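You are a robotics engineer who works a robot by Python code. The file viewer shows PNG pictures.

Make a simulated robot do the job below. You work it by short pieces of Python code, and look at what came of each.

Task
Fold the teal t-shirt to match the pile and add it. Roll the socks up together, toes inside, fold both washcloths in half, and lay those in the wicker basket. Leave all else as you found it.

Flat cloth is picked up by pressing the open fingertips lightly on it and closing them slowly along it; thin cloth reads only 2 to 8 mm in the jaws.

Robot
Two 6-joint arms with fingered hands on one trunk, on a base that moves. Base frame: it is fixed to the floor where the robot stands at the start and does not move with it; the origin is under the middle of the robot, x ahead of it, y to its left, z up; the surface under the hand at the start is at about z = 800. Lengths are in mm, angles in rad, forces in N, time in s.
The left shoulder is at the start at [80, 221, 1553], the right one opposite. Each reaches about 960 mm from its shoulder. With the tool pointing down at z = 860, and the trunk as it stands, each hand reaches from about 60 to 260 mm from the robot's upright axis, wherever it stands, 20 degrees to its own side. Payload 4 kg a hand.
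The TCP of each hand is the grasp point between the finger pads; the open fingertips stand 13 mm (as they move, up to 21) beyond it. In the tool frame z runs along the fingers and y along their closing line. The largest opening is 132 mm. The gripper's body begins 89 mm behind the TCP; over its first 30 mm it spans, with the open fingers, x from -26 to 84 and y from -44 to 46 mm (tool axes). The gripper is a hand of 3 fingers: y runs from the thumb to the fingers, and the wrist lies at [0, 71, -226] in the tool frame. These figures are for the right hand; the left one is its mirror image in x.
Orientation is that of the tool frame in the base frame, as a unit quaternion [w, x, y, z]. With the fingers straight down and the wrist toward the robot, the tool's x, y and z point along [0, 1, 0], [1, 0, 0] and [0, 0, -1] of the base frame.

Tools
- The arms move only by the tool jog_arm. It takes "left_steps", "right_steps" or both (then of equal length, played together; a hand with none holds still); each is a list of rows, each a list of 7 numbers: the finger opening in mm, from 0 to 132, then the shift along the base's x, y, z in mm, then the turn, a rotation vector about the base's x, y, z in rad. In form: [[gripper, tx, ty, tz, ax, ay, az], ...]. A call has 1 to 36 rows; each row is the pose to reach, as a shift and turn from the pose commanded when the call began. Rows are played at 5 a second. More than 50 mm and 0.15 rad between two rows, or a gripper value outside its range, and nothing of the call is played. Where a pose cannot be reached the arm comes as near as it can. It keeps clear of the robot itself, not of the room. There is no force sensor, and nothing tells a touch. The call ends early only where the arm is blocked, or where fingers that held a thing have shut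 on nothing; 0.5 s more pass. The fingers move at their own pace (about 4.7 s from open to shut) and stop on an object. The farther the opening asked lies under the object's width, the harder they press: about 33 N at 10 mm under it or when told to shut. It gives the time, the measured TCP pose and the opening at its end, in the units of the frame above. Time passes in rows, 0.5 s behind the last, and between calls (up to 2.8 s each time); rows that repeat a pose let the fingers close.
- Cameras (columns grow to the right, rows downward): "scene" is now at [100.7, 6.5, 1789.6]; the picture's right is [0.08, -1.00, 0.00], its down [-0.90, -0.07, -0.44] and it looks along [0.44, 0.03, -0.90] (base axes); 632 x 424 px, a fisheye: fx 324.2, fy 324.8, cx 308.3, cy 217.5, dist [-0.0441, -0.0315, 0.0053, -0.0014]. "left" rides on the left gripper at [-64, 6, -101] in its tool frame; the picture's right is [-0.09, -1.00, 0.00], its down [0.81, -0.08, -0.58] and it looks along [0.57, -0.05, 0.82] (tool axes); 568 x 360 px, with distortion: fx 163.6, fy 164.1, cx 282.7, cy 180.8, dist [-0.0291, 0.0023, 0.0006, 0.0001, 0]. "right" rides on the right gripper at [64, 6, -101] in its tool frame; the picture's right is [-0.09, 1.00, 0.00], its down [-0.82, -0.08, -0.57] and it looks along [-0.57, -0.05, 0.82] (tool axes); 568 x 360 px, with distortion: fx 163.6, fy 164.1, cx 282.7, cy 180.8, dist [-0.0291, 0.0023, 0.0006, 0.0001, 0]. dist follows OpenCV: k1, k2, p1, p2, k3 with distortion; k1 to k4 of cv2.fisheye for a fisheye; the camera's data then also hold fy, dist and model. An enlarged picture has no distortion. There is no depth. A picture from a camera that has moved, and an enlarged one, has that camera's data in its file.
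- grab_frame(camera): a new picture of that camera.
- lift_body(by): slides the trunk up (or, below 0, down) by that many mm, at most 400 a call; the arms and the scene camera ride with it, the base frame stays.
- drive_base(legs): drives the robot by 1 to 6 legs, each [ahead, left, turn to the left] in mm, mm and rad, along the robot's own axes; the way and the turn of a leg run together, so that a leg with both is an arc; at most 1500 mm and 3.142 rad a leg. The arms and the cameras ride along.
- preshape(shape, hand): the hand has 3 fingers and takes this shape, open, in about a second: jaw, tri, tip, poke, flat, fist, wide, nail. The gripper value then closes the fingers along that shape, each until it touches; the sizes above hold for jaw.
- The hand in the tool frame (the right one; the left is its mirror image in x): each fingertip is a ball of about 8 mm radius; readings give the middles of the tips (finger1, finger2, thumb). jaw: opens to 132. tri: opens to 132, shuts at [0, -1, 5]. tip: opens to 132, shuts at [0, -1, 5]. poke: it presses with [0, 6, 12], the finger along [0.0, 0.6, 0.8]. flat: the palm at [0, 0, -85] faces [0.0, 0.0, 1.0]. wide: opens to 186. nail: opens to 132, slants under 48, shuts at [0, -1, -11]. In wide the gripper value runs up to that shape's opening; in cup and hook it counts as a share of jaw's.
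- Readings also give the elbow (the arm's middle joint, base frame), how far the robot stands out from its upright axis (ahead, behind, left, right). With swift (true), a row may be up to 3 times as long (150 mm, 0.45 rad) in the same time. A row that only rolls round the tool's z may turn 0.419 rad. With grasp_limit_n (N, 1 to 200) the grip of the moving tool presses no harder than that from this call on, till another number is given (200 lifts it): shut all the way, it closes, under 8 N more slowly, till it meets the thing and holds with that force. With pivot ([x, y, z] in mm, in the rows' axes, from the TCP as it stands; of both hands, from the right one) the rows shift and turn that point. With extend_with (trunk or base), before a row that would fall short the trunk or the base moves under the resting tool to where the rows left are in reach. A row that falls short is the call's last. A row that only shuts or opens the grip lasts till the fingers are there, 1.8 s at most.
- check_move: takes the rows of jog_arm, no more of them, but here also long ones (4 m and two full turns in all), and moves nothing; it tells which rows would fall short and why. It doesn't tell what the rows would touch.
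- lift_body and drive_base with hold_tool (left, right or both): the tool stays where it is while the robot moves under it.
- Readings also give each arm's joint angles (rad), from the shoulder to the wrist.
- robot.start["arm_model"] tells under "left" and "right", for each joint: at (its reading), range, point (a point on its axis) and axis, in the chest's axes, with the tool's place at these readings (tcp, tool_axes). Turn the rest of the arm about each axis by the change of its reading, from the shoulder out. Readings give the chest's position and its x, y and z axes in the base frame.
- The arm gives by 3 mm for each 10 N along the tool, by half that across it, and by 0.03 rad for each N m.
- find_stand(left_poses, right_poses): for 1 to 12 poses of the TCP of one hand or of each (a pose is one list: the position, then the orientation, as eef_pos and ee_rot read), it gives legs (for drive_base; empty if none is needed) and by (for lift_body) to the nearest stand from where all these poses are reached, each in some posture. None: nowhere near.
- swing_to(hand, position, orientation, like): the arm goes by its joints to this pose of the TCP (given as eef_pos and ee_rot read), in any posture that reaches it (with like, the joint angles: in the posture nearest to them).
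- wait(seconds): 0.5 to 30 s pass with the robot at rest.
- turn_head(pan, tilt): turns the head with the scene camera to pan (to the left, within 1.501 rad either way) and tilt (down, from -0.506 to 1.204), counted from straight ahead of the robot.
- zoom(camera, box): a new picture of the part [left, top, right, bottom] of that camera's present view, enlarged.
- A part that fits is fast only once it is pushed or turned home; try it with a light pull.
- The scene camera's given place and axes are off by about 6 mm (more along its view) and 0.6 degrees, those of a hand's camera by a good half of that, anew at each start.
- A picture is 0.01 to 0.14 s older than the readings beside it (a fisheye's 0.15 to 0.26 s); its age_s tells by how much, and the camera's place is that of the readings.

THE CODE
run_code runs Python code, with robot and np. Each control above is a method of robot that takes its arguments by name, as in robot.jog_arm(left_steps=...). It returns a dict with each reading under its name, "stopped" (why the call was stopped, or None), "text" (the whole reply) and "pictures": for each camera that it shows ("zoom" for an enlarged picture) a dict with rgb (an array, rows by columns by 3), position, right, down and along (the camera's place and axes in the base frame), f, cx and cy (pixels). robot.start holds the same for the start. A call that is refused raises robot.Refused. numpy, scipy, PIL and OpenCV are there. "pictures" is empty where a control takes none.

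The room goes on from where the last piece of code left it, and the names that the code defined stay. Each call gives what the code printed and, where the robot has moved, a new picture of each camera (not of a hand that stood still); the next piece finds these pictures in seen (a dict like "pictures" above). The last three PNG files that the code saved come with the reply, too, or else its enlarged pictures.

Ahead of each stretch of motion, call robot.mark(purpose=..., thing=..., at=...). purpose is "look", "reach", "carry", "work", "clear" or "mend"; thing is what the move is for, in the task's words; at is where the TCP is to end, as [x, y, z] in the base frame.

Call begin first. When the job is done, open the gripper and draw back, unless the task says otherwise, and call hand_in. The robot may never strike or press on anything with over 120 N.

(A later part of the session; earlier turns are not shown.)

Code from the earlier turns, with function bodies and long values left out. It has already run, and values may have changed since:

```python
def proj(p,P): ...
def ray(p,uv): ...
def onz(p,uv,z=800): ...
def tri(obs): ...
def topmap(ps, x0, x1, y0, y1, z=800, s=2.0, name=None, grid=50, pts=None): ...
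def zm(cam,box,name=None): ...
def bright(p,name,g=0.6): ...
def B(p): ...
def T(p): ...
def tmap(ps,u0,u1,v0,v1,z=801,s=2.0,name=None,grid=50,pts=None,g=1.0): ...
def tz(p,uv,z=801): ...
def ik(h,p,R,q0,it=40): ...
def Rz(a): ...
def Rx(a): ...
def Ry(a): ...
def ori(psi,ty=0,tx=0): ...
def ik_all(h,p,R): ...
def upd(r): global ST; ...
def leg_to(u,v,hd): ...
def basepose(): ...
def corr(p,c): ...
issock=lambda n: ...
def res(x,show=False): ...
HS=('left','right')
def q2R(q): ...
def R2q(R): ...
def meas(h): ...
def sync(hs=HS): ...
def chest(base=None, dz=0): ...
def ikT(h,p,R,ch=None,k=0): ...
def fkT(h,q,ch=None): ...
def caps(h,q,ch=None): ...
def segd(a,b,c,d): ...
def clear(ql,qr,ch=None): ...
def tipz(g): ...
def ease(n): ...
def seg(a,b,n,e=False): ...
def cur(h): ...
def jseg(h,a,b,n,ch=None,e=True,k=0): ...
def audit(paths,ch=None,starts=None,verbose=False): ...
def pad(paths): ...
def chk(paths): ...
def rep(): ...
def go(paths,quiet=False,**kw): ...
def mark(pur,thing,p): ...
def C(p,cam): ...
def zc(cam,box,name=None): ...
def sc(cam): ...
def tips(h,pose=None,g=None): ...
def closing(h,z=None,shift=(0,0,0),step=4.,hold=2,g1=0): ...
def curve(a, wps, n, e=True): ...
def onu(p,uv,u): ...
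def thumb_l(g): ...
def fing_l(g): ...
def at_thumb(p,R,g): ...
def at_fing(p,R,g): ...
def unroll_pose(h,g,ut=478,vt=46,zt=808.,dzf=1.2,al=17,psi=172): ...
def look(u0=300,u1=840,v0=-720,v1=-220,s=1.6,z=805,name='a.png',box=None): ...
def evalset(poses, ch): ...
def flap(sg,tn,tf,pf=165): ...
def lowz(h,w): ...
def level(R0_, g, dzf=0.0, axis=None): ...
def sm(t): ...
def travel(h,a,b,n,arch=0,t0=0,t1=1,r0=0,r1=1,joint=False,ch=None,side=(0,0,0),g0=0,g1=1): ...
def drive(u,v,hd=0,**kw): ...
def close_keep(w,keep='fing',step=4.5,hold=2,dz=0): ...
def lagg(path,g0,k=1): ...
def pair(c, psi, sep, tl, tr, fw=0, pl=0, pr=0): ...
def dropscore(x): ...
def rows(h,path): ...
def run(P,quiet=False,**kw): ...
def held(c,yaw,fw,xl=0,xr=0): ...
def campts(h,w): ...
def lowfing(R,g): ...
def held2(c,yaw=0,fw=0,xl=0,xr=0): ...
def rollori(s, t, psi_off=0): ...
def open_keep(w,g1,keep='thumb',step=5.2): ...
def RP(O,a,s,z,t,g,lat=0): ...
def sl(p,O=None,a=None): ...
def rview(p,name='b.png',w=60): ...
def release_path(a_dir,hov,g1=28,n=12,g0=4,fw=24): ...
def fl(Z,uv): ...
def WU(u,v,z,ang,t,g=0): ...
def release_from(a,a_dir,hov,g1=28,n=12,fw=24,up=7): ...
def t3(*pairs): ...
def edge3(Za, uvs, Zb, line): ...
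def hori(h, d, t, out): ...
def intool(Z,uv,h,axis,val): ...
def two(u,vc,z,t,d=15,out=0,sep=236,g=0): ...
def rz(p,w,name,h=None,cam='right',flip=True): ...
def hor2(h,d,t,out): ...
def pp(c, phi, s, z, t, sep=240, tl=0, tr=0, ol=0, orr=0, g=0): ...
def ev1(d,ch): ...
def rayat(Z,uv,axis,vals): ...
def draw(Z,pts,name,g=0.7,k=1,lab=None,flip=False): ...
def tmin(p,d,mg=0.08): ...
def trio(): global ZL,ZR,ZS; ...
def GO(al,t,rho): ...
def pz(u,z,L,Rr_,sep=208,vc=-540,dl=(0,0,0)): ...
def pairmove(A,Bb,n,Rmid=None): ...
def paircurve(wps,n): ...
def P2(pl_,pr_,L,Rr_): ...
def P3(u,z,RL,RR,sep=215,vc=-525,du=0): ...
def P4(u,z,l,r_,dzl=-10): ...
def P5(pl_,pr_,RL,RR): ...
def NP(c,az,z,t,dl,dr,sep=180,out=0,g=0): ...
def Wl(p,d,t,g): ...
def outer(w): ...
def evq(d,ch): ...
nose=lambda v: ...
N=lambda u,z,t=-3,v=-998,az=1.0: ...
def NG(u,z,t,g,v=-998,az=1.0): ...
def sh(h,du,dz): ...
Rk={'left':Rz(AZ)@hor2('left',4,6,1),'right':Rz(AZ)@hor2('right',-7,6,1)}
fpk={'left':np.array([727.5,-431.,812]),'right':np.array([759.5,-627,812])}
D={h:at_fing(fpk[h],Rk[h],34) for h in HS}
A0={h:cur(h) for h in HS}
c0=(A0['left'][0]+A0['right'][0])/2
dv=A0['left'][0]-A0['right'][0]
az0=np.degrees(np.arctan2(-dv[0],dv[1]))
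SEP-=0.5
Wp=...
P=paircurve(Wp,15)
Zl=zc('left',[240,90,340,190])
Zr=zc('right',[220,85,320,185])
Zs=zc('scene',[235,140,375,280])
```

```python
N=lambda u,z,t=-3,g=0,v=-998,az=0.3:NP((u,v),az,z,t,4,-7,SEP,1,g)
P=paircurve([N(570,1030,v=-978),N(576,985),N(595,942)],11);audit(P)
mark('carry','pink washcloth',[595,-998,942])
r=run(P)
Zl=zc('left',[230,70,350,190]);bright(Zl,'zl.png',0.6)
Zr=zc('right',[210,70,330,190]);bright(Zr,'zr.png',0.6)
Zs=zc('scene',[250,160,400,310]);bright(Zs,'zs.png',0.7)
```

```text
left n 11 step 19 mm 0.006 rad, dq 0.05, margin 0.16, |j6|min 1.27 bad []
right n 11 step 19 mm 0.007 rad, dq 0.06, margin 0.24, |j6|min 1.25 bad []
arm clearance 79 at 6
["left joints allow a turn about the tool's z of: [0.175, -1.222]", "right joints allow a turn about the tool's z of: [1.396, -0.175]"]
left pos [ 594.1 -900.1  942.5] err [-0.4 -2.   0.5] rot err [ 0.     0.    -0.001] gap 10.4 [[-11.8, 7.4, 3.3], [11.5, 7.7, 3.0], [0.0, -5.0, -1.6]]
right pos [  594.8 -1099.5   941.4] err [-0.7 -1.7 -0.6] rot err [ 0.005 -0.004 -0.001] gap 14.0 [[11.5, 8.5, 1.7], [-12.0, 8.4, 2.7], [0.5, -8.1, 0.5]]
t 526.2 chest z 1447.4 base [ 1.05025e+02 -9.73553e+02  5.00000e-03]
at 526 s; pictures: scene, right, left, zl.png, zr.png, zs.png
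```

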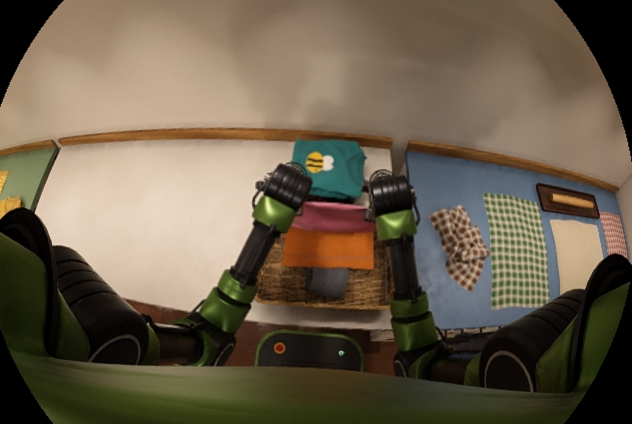

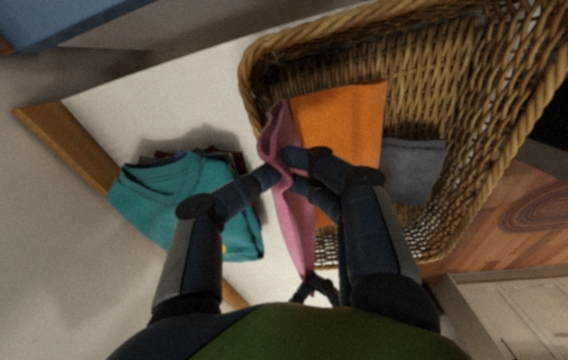

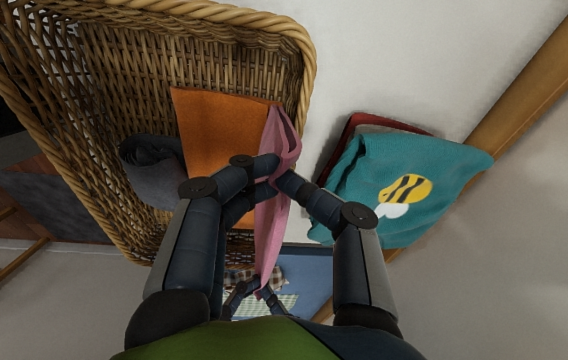

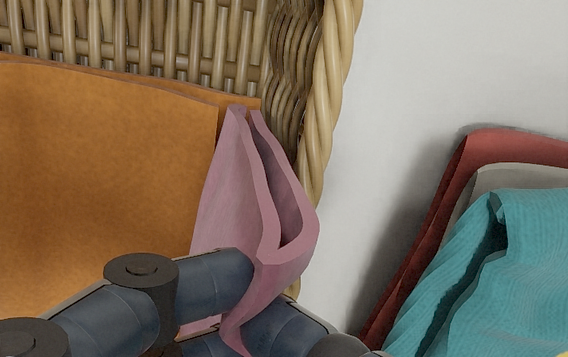

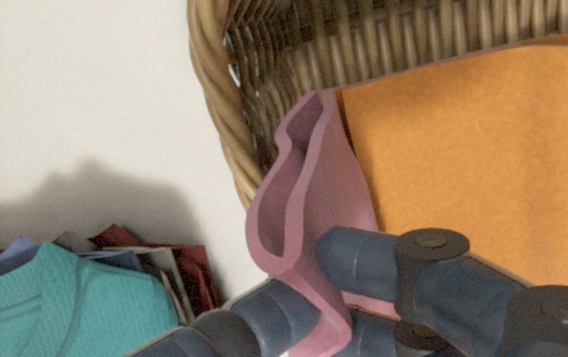

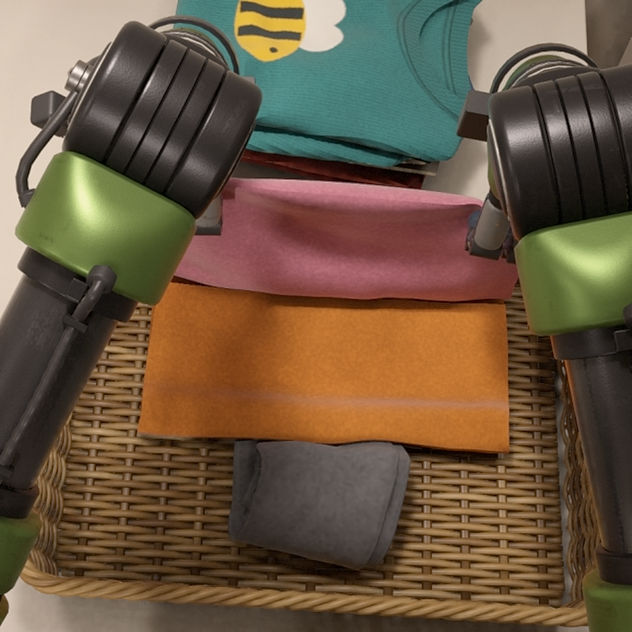

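```python
p=t3((Zr,(328,89)),(Zs,(510,300)))
for uv in[(175,277),(225,287),(275,295),(350,299),(430,299),(510,300)]:print(uv,rayat(Zs,uv,2,[818,826,834]).round(0).tolist())
print(rayat(Zl,(236,106),2,[820,828,836]).round(0).tolist(),rayat(Zl,(255,112),2,[820,828,836]).round(0).tolist())
print(rayat(Zr,(328,89),2,[820,828,836]).round(0).tolist(),rayat(Zr,(310,92),2,[820,828,836]).round(0).tolist())
print('orange corner',tz(Zl,(262,98),812).round(0),tz(Zl,(219,108),817).round(0))
```

```text
[  591.4 -1128.3   807.7] [0.7 0.7]
(175, 277) [[584.0, -881.0, 818.0], [581.0, -882.0, 826.0], [577.0, -882.0, 834.0]]
(225, 287) [[579.0, -918.0, 818.0], [576.0, -919.0, 826.0], [572.0, -919.0, 834.0]]
(275, 295) [[576.0, -955.0, 818.0], [572.0, -955.0, 826.0], [569.0, -955.0, 834.0]]
(350, 299) [[577.0, -1010.0, 818.0], [574.0, -1010.0, 826.0], [570.0, -1009.0, 834.0]]
(430, 299) [[582.0, -1069.0, 818.0], [579.0, -1068.0, 826.0], [575.0, -1067.0, 834.0]]
(510, 300) [[586.0, -1127.0, 818.0], [583.0, -1125.0, 826.0], [579.0, -1124.0, 834.0]]
[[584.0, -874.0, 820.0], [584.0, -873.0, 828.0], [584.0, -871.0, 836.0]] [[593.0, -875.0, 820.0], [592.0, -874.0, 828.0], [592.0, -872.0, 836.0]]
[[591.0, -1130.0, 820.0], [590.0, -1131.0, 828.0], [590.0, -1132.0, 836.0]] [[599.0, -1130.0, 820.0], [598.0, -1132.0, 828.0], [597.0, -1133.0, 836.0]]
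orange corner [[ 595. -871.  812.]] [[ 577. -877.  817.]]
at 526 s; pictures: none, as the robot has not moved
```

```python
P=paircurve([N(584,937,-22)],5);audit(P)
mark('carry','pink washcloth',[584,-998,937])
r=run(P)
Zl=zc('left',[230,70,370,210]);bright(Zl,'zl.png',0.6)
Zr=zc('right',[195,70,335,210]);bright(Zr,'zr.png',0.6)
Zs=zc('scene',[250,160,400,310]);bright(Zs,'zs.png',0.7)
```

```text
left n 5 step 3 mm 0.084 rad, dq 0.09, margin 0.37, |j6|min 0.91 bad []
right n 5 step 3 mm 0.084 rad, dq 0.11, margin 0.30, |j6|min 0.84 bad []
arm clearance 79 at 0
["left joints allow a turn about the tool's z of: [0.349, -1.571]", "right joints allow a turn about the tool's z of: [1.745, -0.175]"]
left pos [ 583.5 -900.3  937.9] err [ 0.1 -2.1  0.9] rot err [0.002 0.    0.002] gap 9.7 [[-11.8, 7.4, 3.3], [11.5, 7.7, 3.0], [0.4, -5.7, -0.5]]
right pos [  584.1 -1099.6   937. ] err [-0.4 -1.8  0. ] rot err [ 0.005  0.002 -0.001] gap 13.7 [[11.5, 8.5, 1.7], [-12.3, 7.3, 1.6], [0.5, -8.1, 0.5]]
t 527.8 chest z 1447.4 base [ 1.05025e+02 -9.73553e+02  5.00000e-03]
at 528 s; pictures: scene, right, left, zl.png, zr.png, zs.png
```

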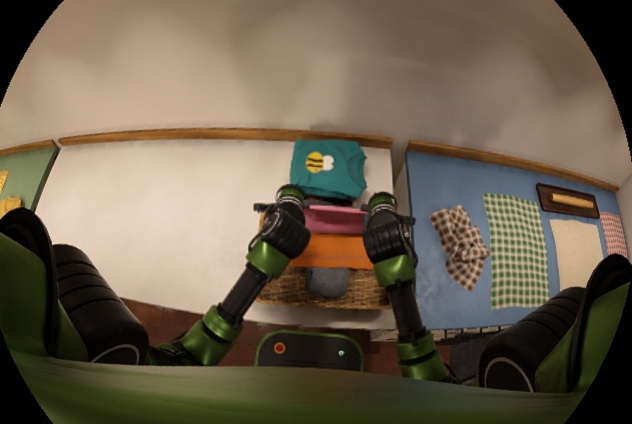

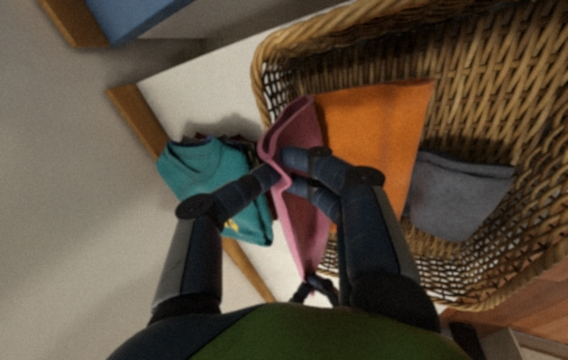

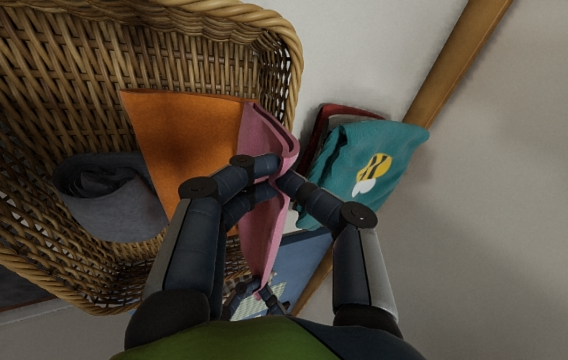

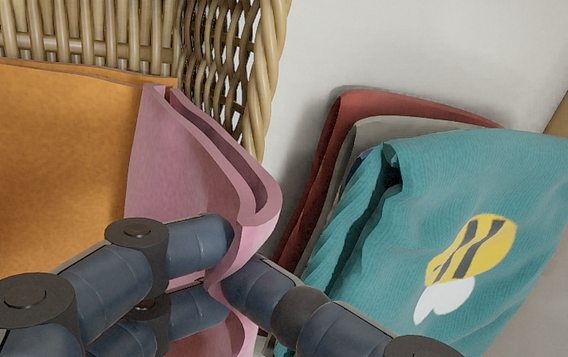

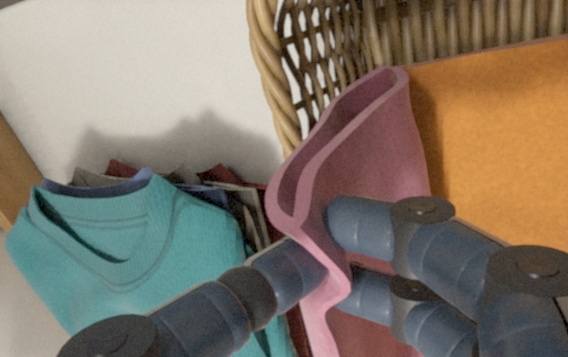

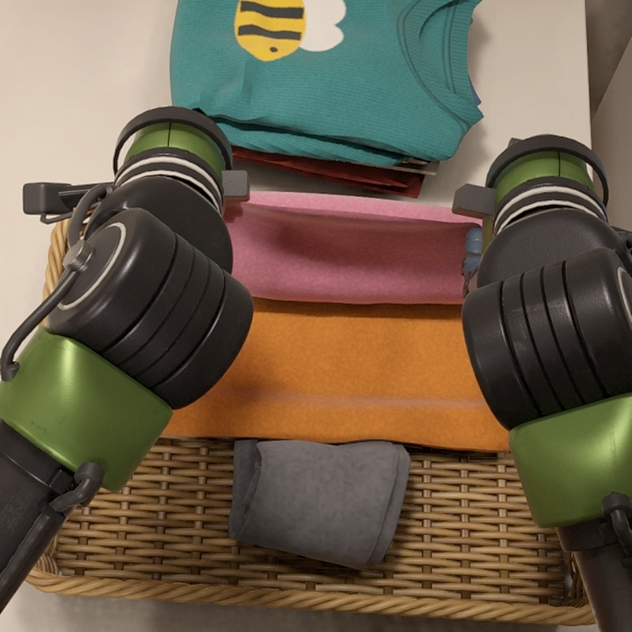

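```python
P=paircurve([N(576,930,-23),N(563,923,-24),N(552,913,-24),N(546,899,-24)],8);audit(P)
mark('carry','pink washcloth',[546,-998,899])
r=run(P)
Zl=zc('left',[210,60,370,220]);bright(Zl,'zl.png',0.6)
Zr=zc('right',[195,60,355,220]);bright(Zr,'zr.png',0.6)
Zs=zc('scene',[250,160,400,310]);bright(Zs,'zs.png',0.7)
```

```text
left n 8 step 9 mm 0.010 rad, dq 0.04, margin 0.52, |j6|min 0.83 bad []
right n 8 step 9 mm 0.010 rad, dq 0.04, margin 0.48, |j6|min 0.73 bad []
arm clearance 79 at 0
["left joints allow a turn about the tool's z of: [0.524, -1.745]", "right joints allow a turn about the tool's z of: [1.92, -0.349]"]
left pos [ 545.2 -900.   899.9] err [-0.3 -1.9  0.9] rot err [0.004 0.    0.001] gap 10.1 [[-11.8, 7.4, 3.3], [11.5, 7.7, 3.0], [0.4, -5.7, -0.5]]
right pos [  545.6 -1099.2   899.4] err [-0.9 -1.3  0.4] rot err [ 0.005 -0.    -0.001] gap 13.7 [[11.5, 8.5, 1.7], [-12.3, 7.3, 1.6], [0.5, -8.1, 0.5]]
t 530.0 chest z 1447.4 base [ 1.05025e+02 -9.73553e+02  5.00000e-03]
at 530 s; pictures: scene, right, left, zl.png, zr.png, zs.png
```

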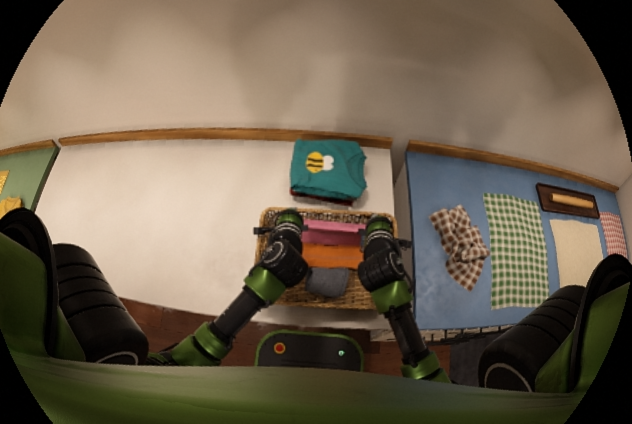

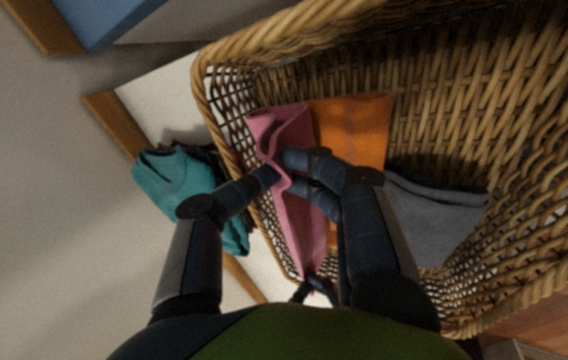

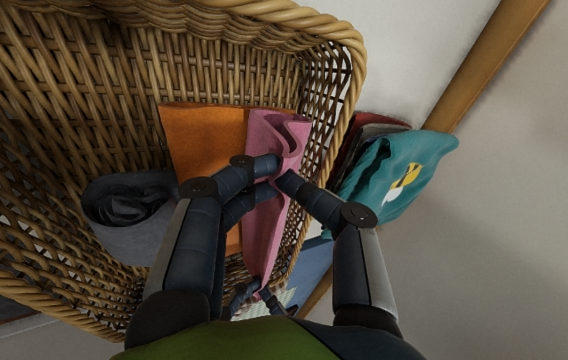

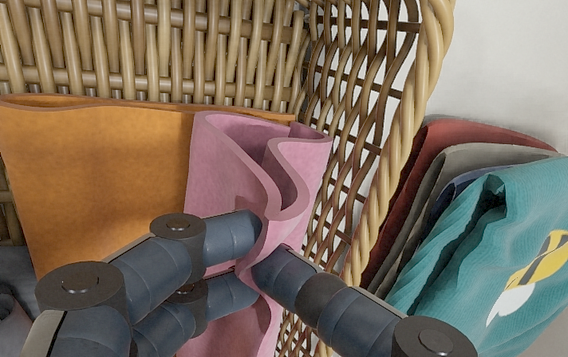

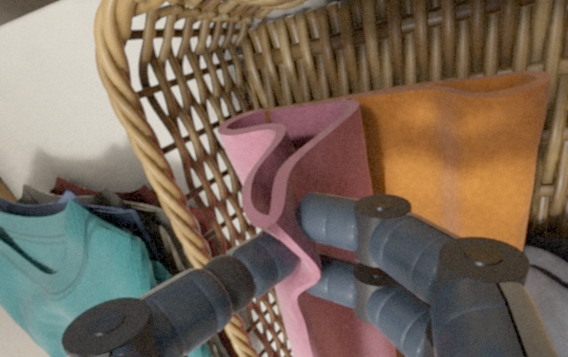

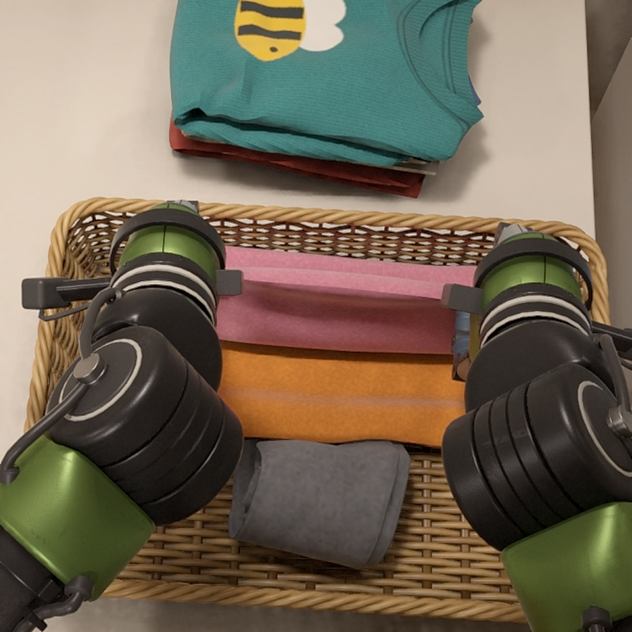

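```python
for uv in[(230,248),(340,256),(465,265)]:print(uv,rayat(Zs,uv,0,[590,596,602]).round(0).tolist())
print('L',[rayat(Zl,uv,1,[-871])[0][[0,2]].round(0).tolist() for uv in[(331,140),(295,122),(250,116),(198,115),(230,148),(272,195),(290,212),(303,195),(270,148),(300,140)]])
print('R',[rayat(Zr,uv,1,[-1129])[0][[0,2]].round(0).tolist() for uv in[(221,127),(260,112),(310,103),(355,103),(320,140),(280,180),(262,222),(248,190),(282,130),(250,126)]])
Z1=zc('left',[240,95,320,160]);bright(Z1,'zl.png',0.6)
Z2=zc('right',[238,92,318,157]);bright(Z2,'zr.png',0.6)
```

```text
(230, 248) [[590.0, -921.0, 861.0], [596.0, -921.0, 848.0], [602.0, -920.0, 836.0]]
(340, 256) [[590.0, -999.0, 862.0], [596.0, -1000.0, 849.0], [602.0, -1000.0, 837.0]]
(465, 265) [[590.0, -1087.0, 862.0], [596.0, -1089.0, 850.0], [602.0, -1091.0, 837.0]]
L [[592.0, 852.0], [587.0, 826.0], [565.0, 822.0], [539.0, 827.0], [540.0, 868.0], [539.0, 905.0], [540.0, 915.0], [549.0, 905.0], [556.0, 866.0], [575.0, 855.0]]
R [[608.0, 838.0], [596.0, 819.0], [570.0, 814.0], [544.0, 826.0], [543.0, 870.0], [544.0, 901.0], [537.0, 924.0], [551.0, 907.0], [566.0, 853.0], [588.0, 842.0]]
at 530 s; pictures: zl.png, zr.png
```

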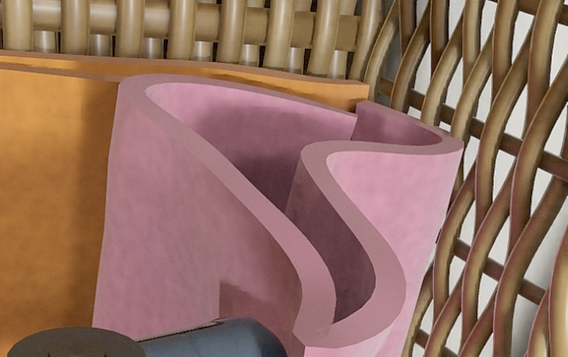

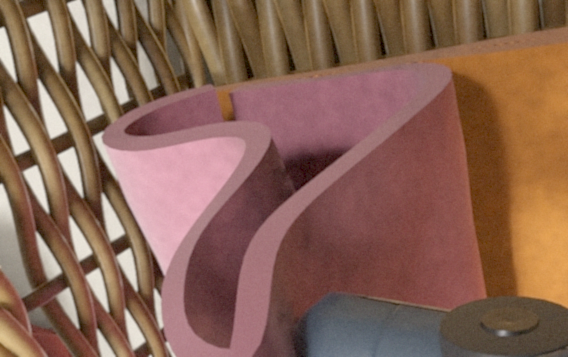

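```python
P=paircurve([N(518,877,-26),N(497,857,-29),N(484,847,-31)],9);audit(P)
for h in HS:print(campts(h,P[h][-1]).round(0)[[2,6]].tolist(),lowz(h,(P[h][-1][0],P[h][-1][1],10)))
mark('carry','pink washcloth',[484,-998,847])
r=run(P)
Zl=zc('left',[220,70,400,250]);bright(Zl,'zl.png',0.6)
Zr=zc('right',[165,70,345,250]);bright(Zr,'zr.png',0.6)
Zs=zc('scene',[250,160,400,310]);bright(Zs,'zs.png',0.7)
```

```text
left n 9 step 12 mm 0.020 rad, dq 0.09, margin 0.57, |j6|min 0.82 bad []
right n 9 step 12 mm 0.020 rad, dq 0.11, margin 0.52, |j6|min 0.68 bad []
arm clearance 79 at 0
[[414.0, -844.0, 908.0], [412.0, -811.0, 906.0]] 827.4389918971117
[[413.0, -1151.0, 907.0], [410.0, -1184.0, 904.0]] 827.1615433199427
["left joints allow a turn about the tool's z of: [0.524, -5.236]", "right joints allow a turn about the tool's z of: [5.411, -0.349]"]
left pos [ 483.  -900.2  848. ] err [-0.4 -2.1  1. ] rot err [ 0.006  0.002 -0.001] gap 9.7 [[-11.8, 7.4, 3.3], [11.5, 7.7, 3.0], [0.4, -5.7, -0.5]]
right pos [  483.6 -1099.4   847.2] err [-1.  -1.5  0.2] rot err [ 0.003 -0.004  0.005] gap 13.7 [[11.5, 8.5, 1.7], [-12.3, 7.3, 1.6], [0.5, -8.1, 0.5]]
t 532.9 chest z 1447.4 base [ 1.05025e+02 -9.73553e+02  5.00000e-03]
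at 533 s; pictures: scene, right, left, zl.png, zr.png, zs.png
```

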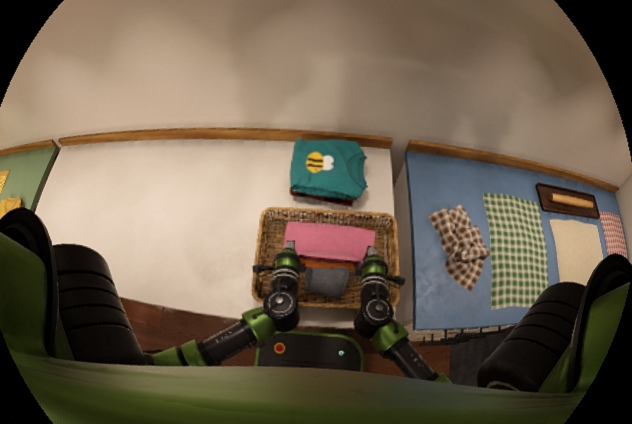

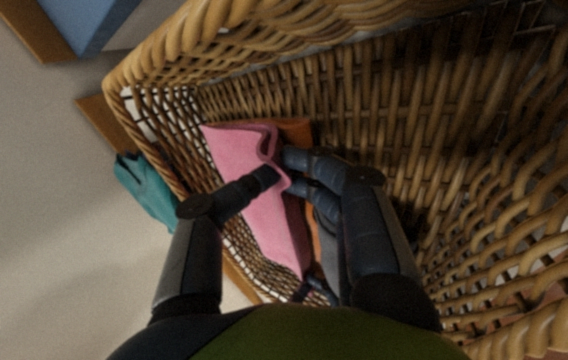

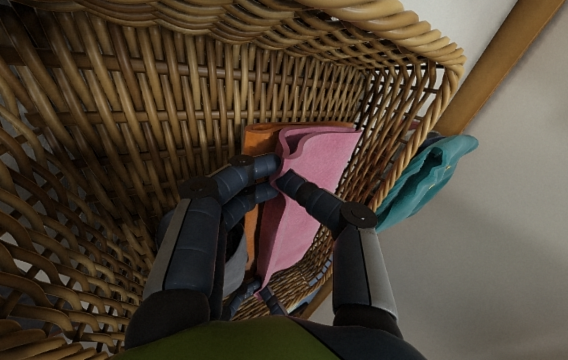

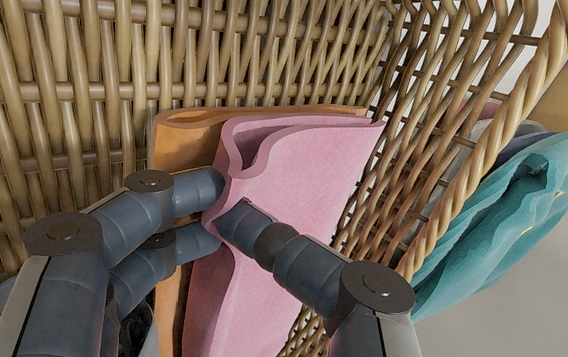

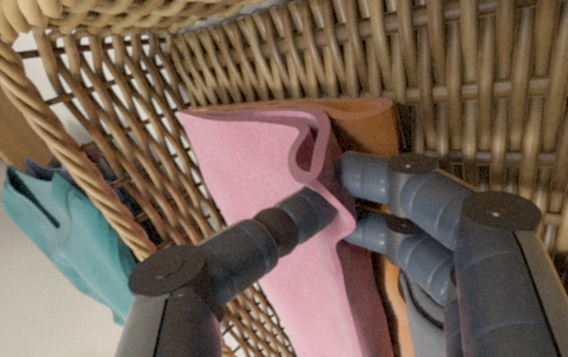

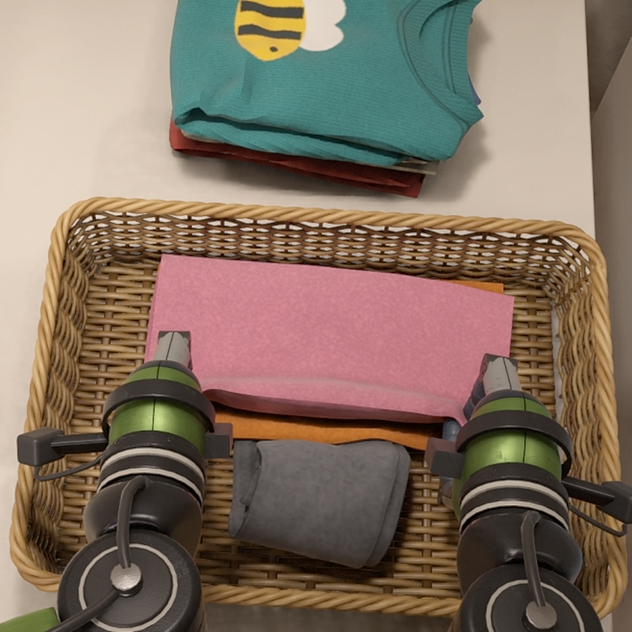

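```python
ws=[N(482,846,-31,8),N(479,846,-31,16),N(475,848,-31,22),N(471,850,-31,28),N(467,853,-31,34),N(463,857,-31,40)]
for w in ws:w['left']=(w['left'][0]+[-3,0,0],)+w['left'][1:]
P={h:[w[h] for w in ws] for h in HS};audit(P)
mark('clear','pink washcloth',[463,-998,857])
r=run(P)
Zl=zc('left',[200,70,400,270]);bright(Zl,'zl.png',0.6)
Zr=zc('right',[165,70,365,270]);bright(Zr,'zr.png',0.6)
Zs=zc('scene',[250,160,400,310]);bright(Zs,'zs.png',0.7)
```

```text
left n 6 step 6 mm 0.000 rad, dq 0.02, margin 0.63, |j6|min 0.90 bad []
right n 6 step 6 mm 0.000 rad, dq 0.02, margin 0.55, |j6|min 0.72 bad []
arm clearance 80 at 0
["left joints allow a turn about the tool's z of: [0.698, -5.061]", "right joints allow a turn about the tool's z of: [5.411, -0.524]"]
left pos [ 459.4 -900.4  857.3] err [-0.  -2.3  0.3] rot err [ 0.006  0.002 -0.001] gap 40.0 [[-12.4, 27.6, 4.9], [12.6, 28.7, 5.4], [0.1, -28.5, 3.9]]
right pos [  463.3 -1099.5   856.2] err [-0.2 -1.6 -0.8] rot err [ 0.003 -0.004  0.005] gap 38.2 [[12.5, 27.8, 5.3], [-12.2, 27.0, 4.6], [0.4, -28.8, 4.8]]
t 534.6 chest z 1447.4 base [ 1.05025e+02 -9.73553e+02  5.00000e-03]
at 535 s; pictures: scene, right, left, zl.png, zr.png, zs.png
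```

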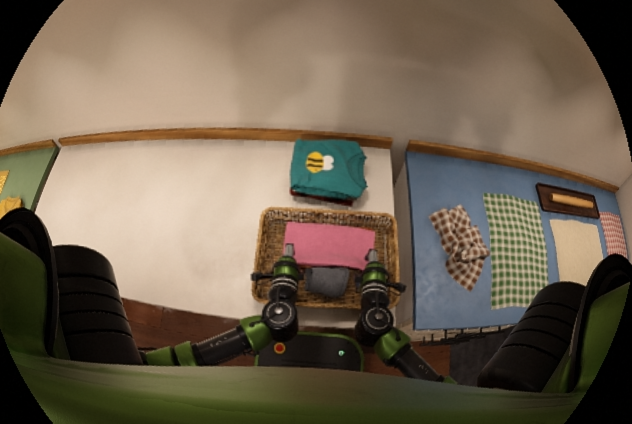

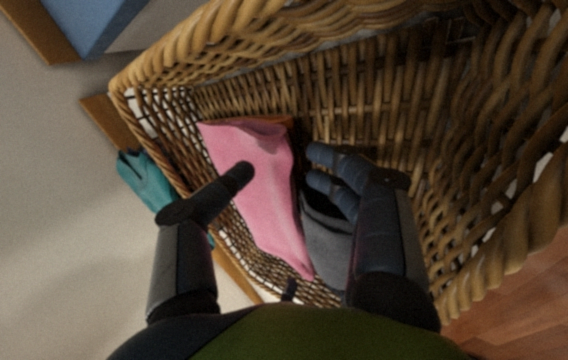

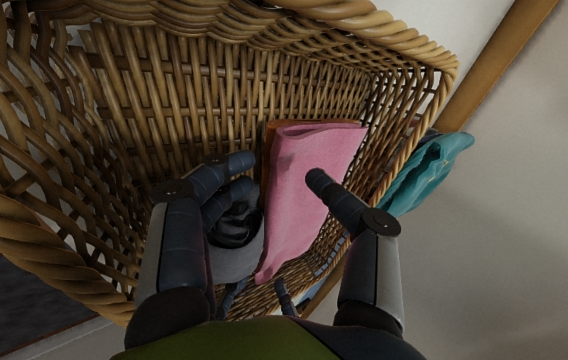

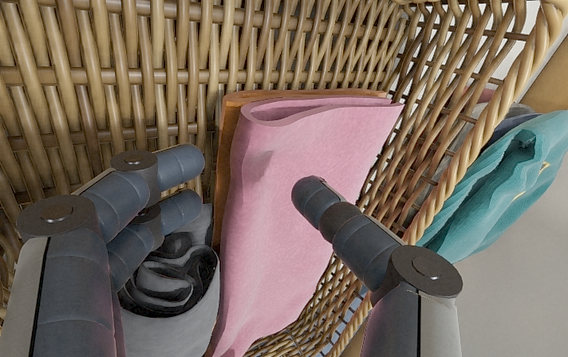

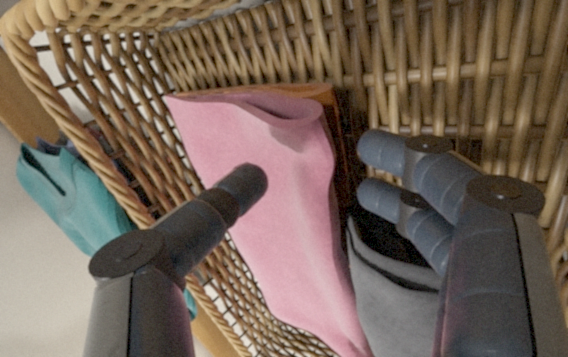

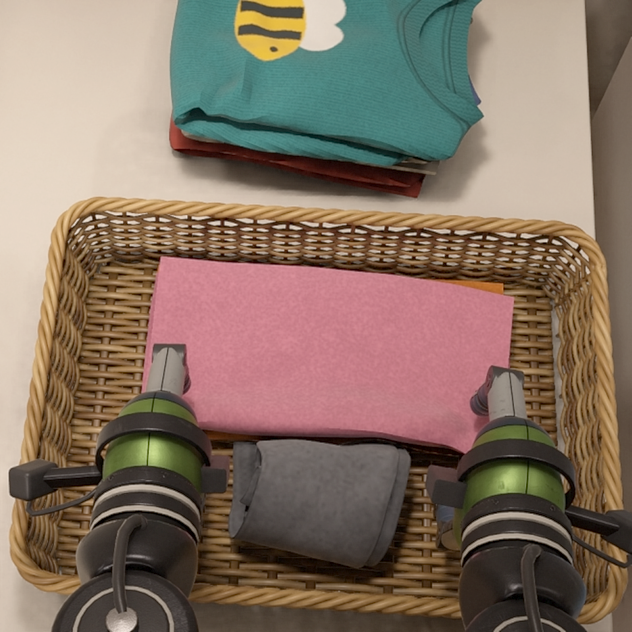

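```python
F={'left':[((455,-897,905),hor2('left',4,-28,1),48),((440,-860,975),hor2('left',8,-20,2),62),((425,-790,1020),hor2('left',14,-14,2),75)],
   'right':[((459,-1099,905),hor2('right',-7,-28,1),48),((444,-1125,975),hor2('right',-12,-20,2),62),((425,-1180,1020),hor2('right',-18,-14,2),75)]}
P={h:curve(cur(h),F[h],11) for h in HS};audit(P)
mark('clear','wicker basket',[425,-985,1020])
r=run(P)
S9=sc('scene');Zs=zc('scene',[240,130,420,310]);bright(Zs,'zs.png',0.7)
tmap([S9,Zs],340,900,-1200,-780,z=830,s=1.8,name='a.png',g=0.7)
Zl=zc('left',[180,110,380,310]);bright(Zl,'zl.png',0.6)
```

```text
left n 11 step 26 mm 0.049 rad, dq 0.11, margin -0.05, |j6|min 0.98 bad [(9, 2), (10, 2)]
right n 11 step 24 mm 0.051 rad, dq 0.12, margin -0.06, |j6|min 0.81 bad [(8, 2), (9, 2), (10, 2)]
arm clearance 80 at 0
NOT RUN: left hand would fall short: row 10, 11 (row 10: joint 3 at its end (1 is at the shoulder); short by 18.0 mm and 0.035 rad; the last pose is in reach with the trunk moved by 50.0 mm; with extend_with the robot looks for a place from which the rows are in reach)
left n 11 step 26 mm 0.049 rad, dq 0.11, margin -0.05, |j6|min 0.98 bad [(9, 2), (10, 2)]
right n 11 step 24 mm 0.051 rad, dq 0.12, margin -0.06, |j6|min 0.81 bad [(8, 2), (9, 2), (10, 2)]
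arm clearance 80 at 0
at 535 s; pictures: scene, zs.png, a.png, zl.png
```

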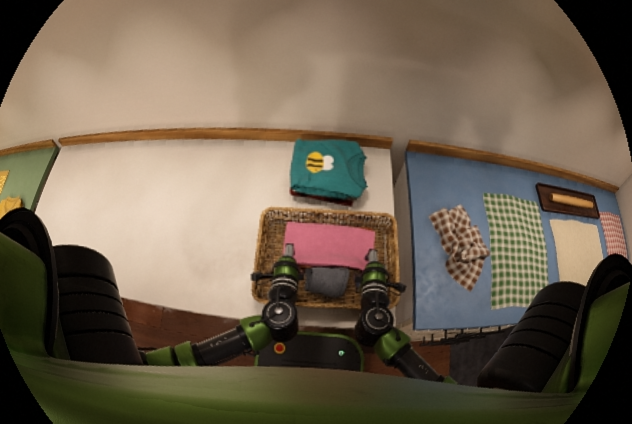

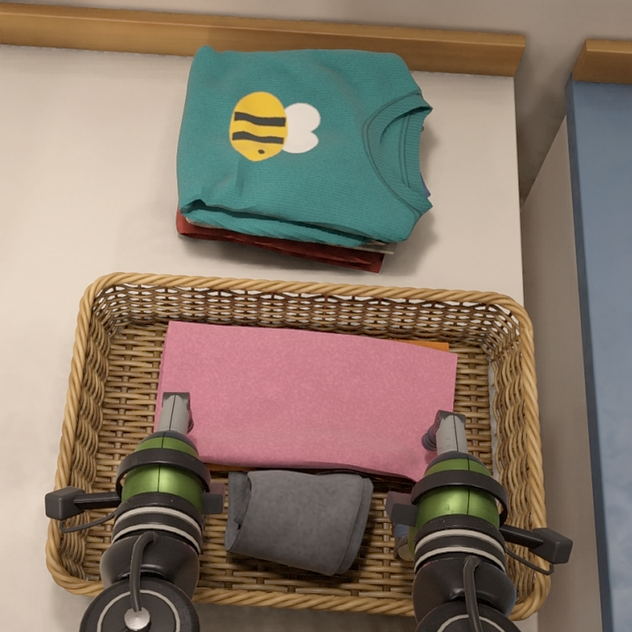

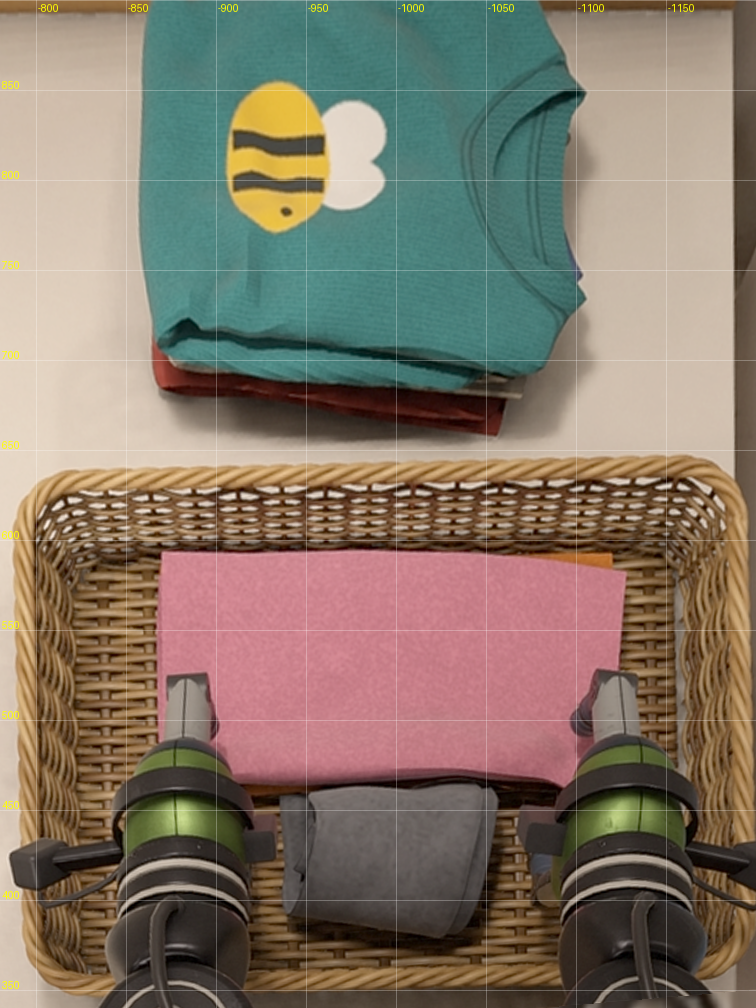

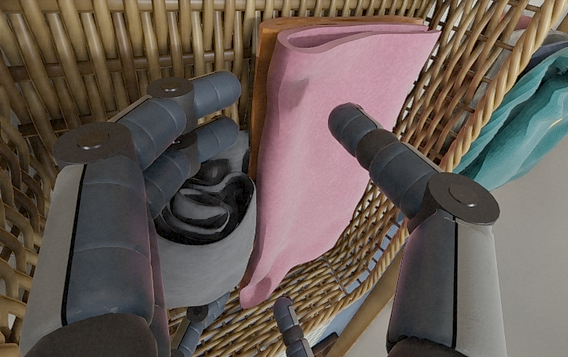

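```python
F={'left':[((460,-896,905),hor2('left',4,-27,1),48),((468,-860,972),hor2('left',8,-17,2),62),((478,-780,1010),hor2('left',14,-8,2),75)],
   'right':[((464,-1100,905),hor2('right',-7,-27,1),48),((470,-1128,972),hor2('right',-12,-17,2),62),((478,-1195,1010),hor2('right',-20,-8,2),75)]}
P={h:curve(cur(h),F[h],11) for h in HS};audit(P)
mark('clear','wicker basket',[478,-987,1010])
r=run(P)
S9=sc('scene');Zs=zc('scene',[240,130,420,310]);bright(Zs,'zs.png',0.7)
Zl=zc('left',[150,110,390,350]);bright(Zl,'zl.png',0.6)
Zr=zc('right',[180,90,420,330]);bright(Zr,'zr.png',0.6)
```

```text
left n 11 step 26 mm 0.062 rad, dq 0.16, margin 0.07, |j6|min 0.98 bad []
right n 11 step 24 mm 0.063 rad, dq 0.17, margin 0.07, |j6|min 0.80 bad []
arm clearance 81 at 0
["left joints allow a turn about the tool's z of: [0.175, -1.047]", "right joints allow a turn about the tool's z of: [1.047, -0.175]"]
left pos [ 478.  -781.7 1010.6] err [ 0.  -1.7  0.6] rot err [0.002 0.003 0.   ] gap 74.2 [[-11.9, 45.0, 4.2], [11.7, 44.9, 5.3], [1.1, -46.3, 3.9]]
right pos [  477.7 -1196.9  1009.7] err [-0.3 -1.9 -0.3] rot err [ 0.005 -0.002 -0.001] gap 75.2 [[11.8, 45.0, 5.2], [-12.1, 44.8, 5.8], [0.4, -46.4, 5.2]]
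t 537.5 chest z 1447.4 base [ 1.05025e+02 -9.73553e+02  5.00000e-03]
at 537 s; pictures: scene, right, left, zs.png, zl.png, zr.png
```

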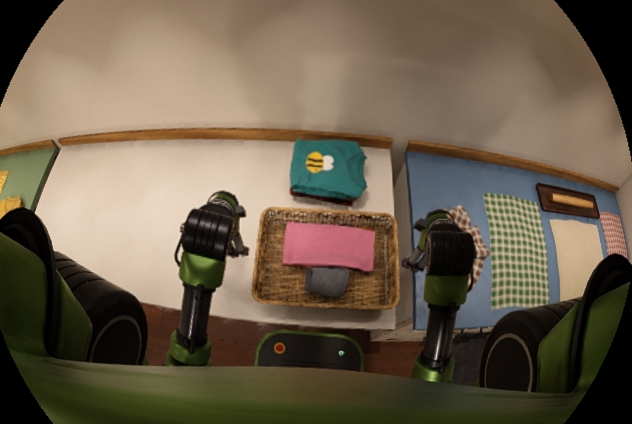

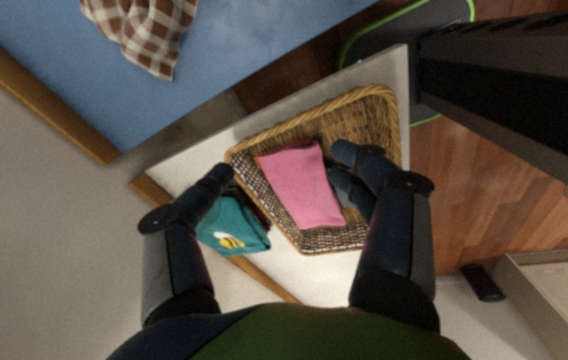

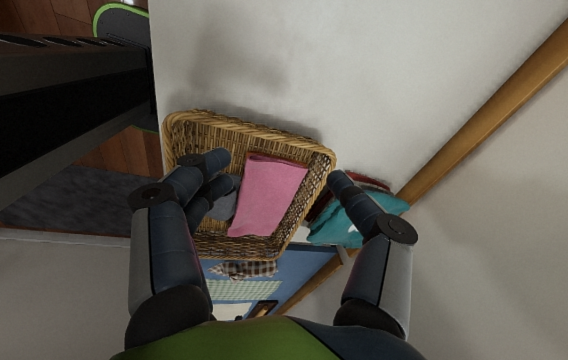

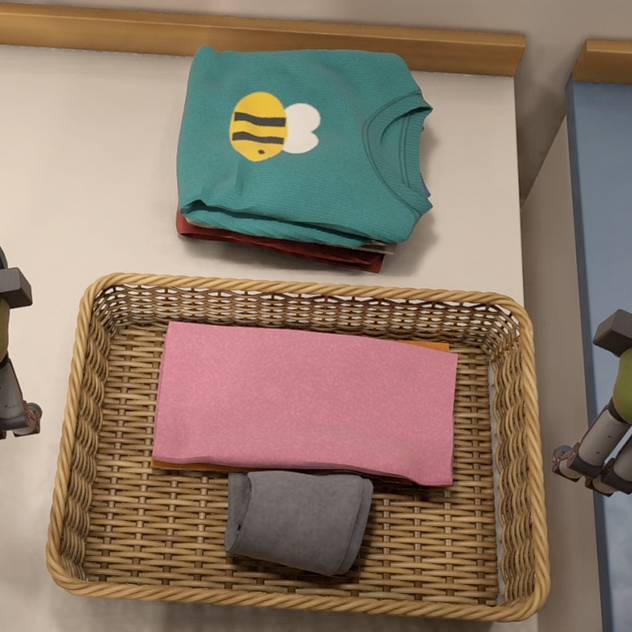

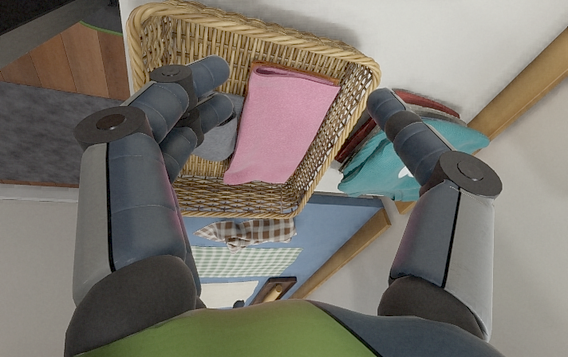

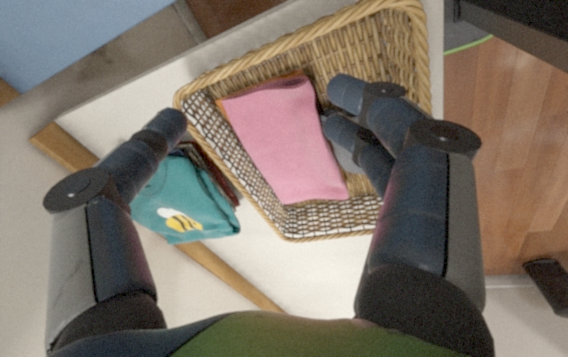

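```python
S0=C(robot.start['pictures']['scene'],'scene')
tmap([S0],280,940,-1900,-700,z=845,s=0.9,name='a.png',g=0.7)
tmap([S9],280,940,-1900,-700,z=845,s=0.9,name='b.png',g=0.7)
Zq=zc('scene',[295,255,365,305]);bright(Zq,'zq.png',0.6)
```

```text
at 537 s; pictures: a.png, b.png, zq.png
```

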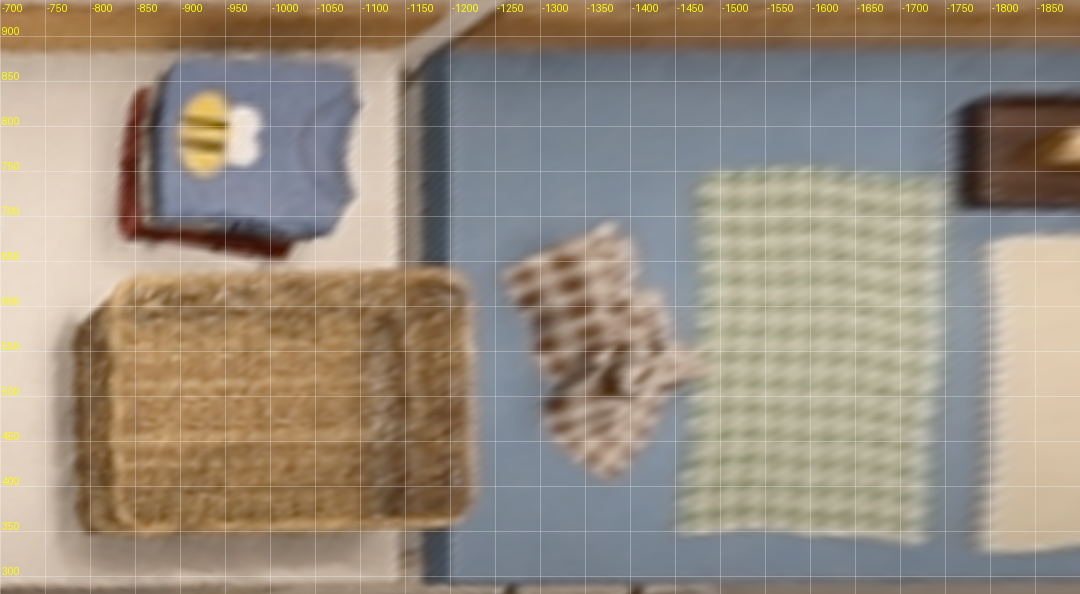

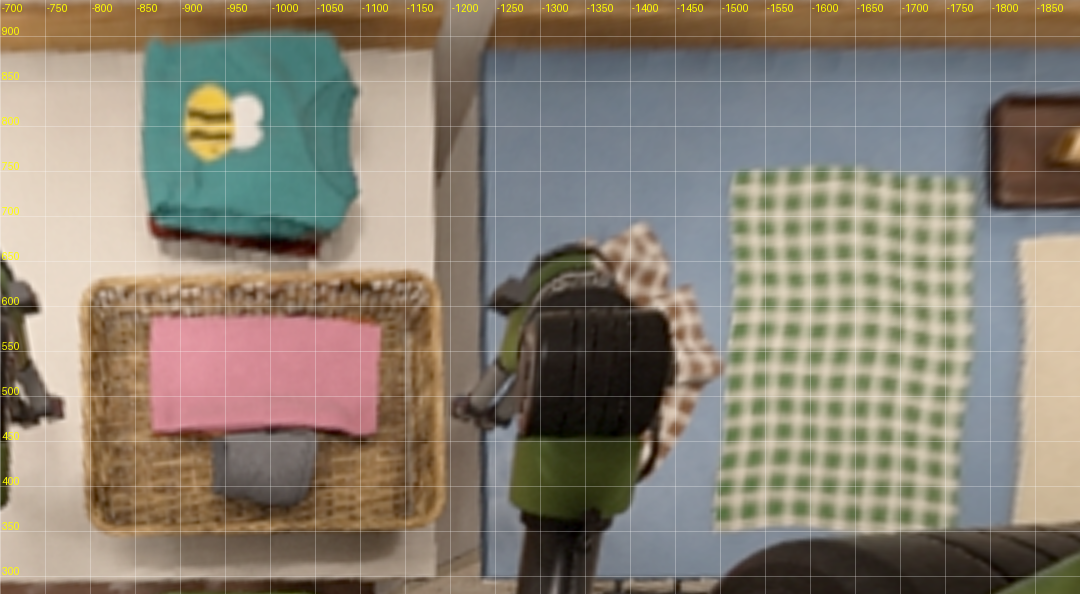

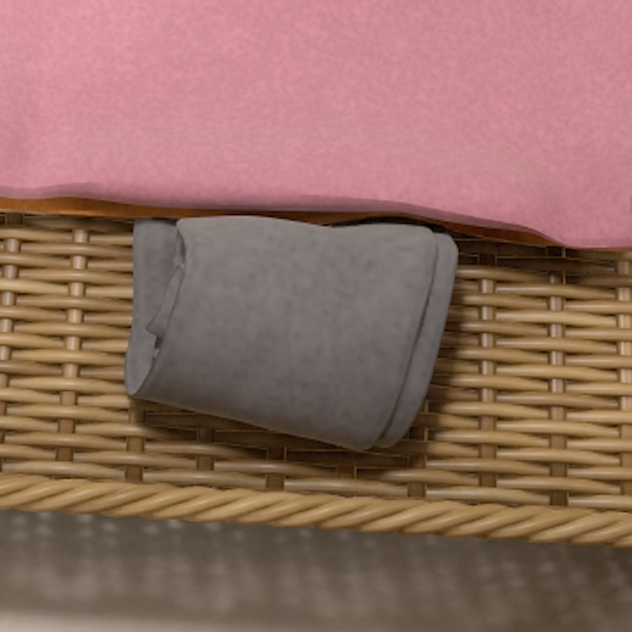

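Request:
hand_in()

```text
Handed in.
```

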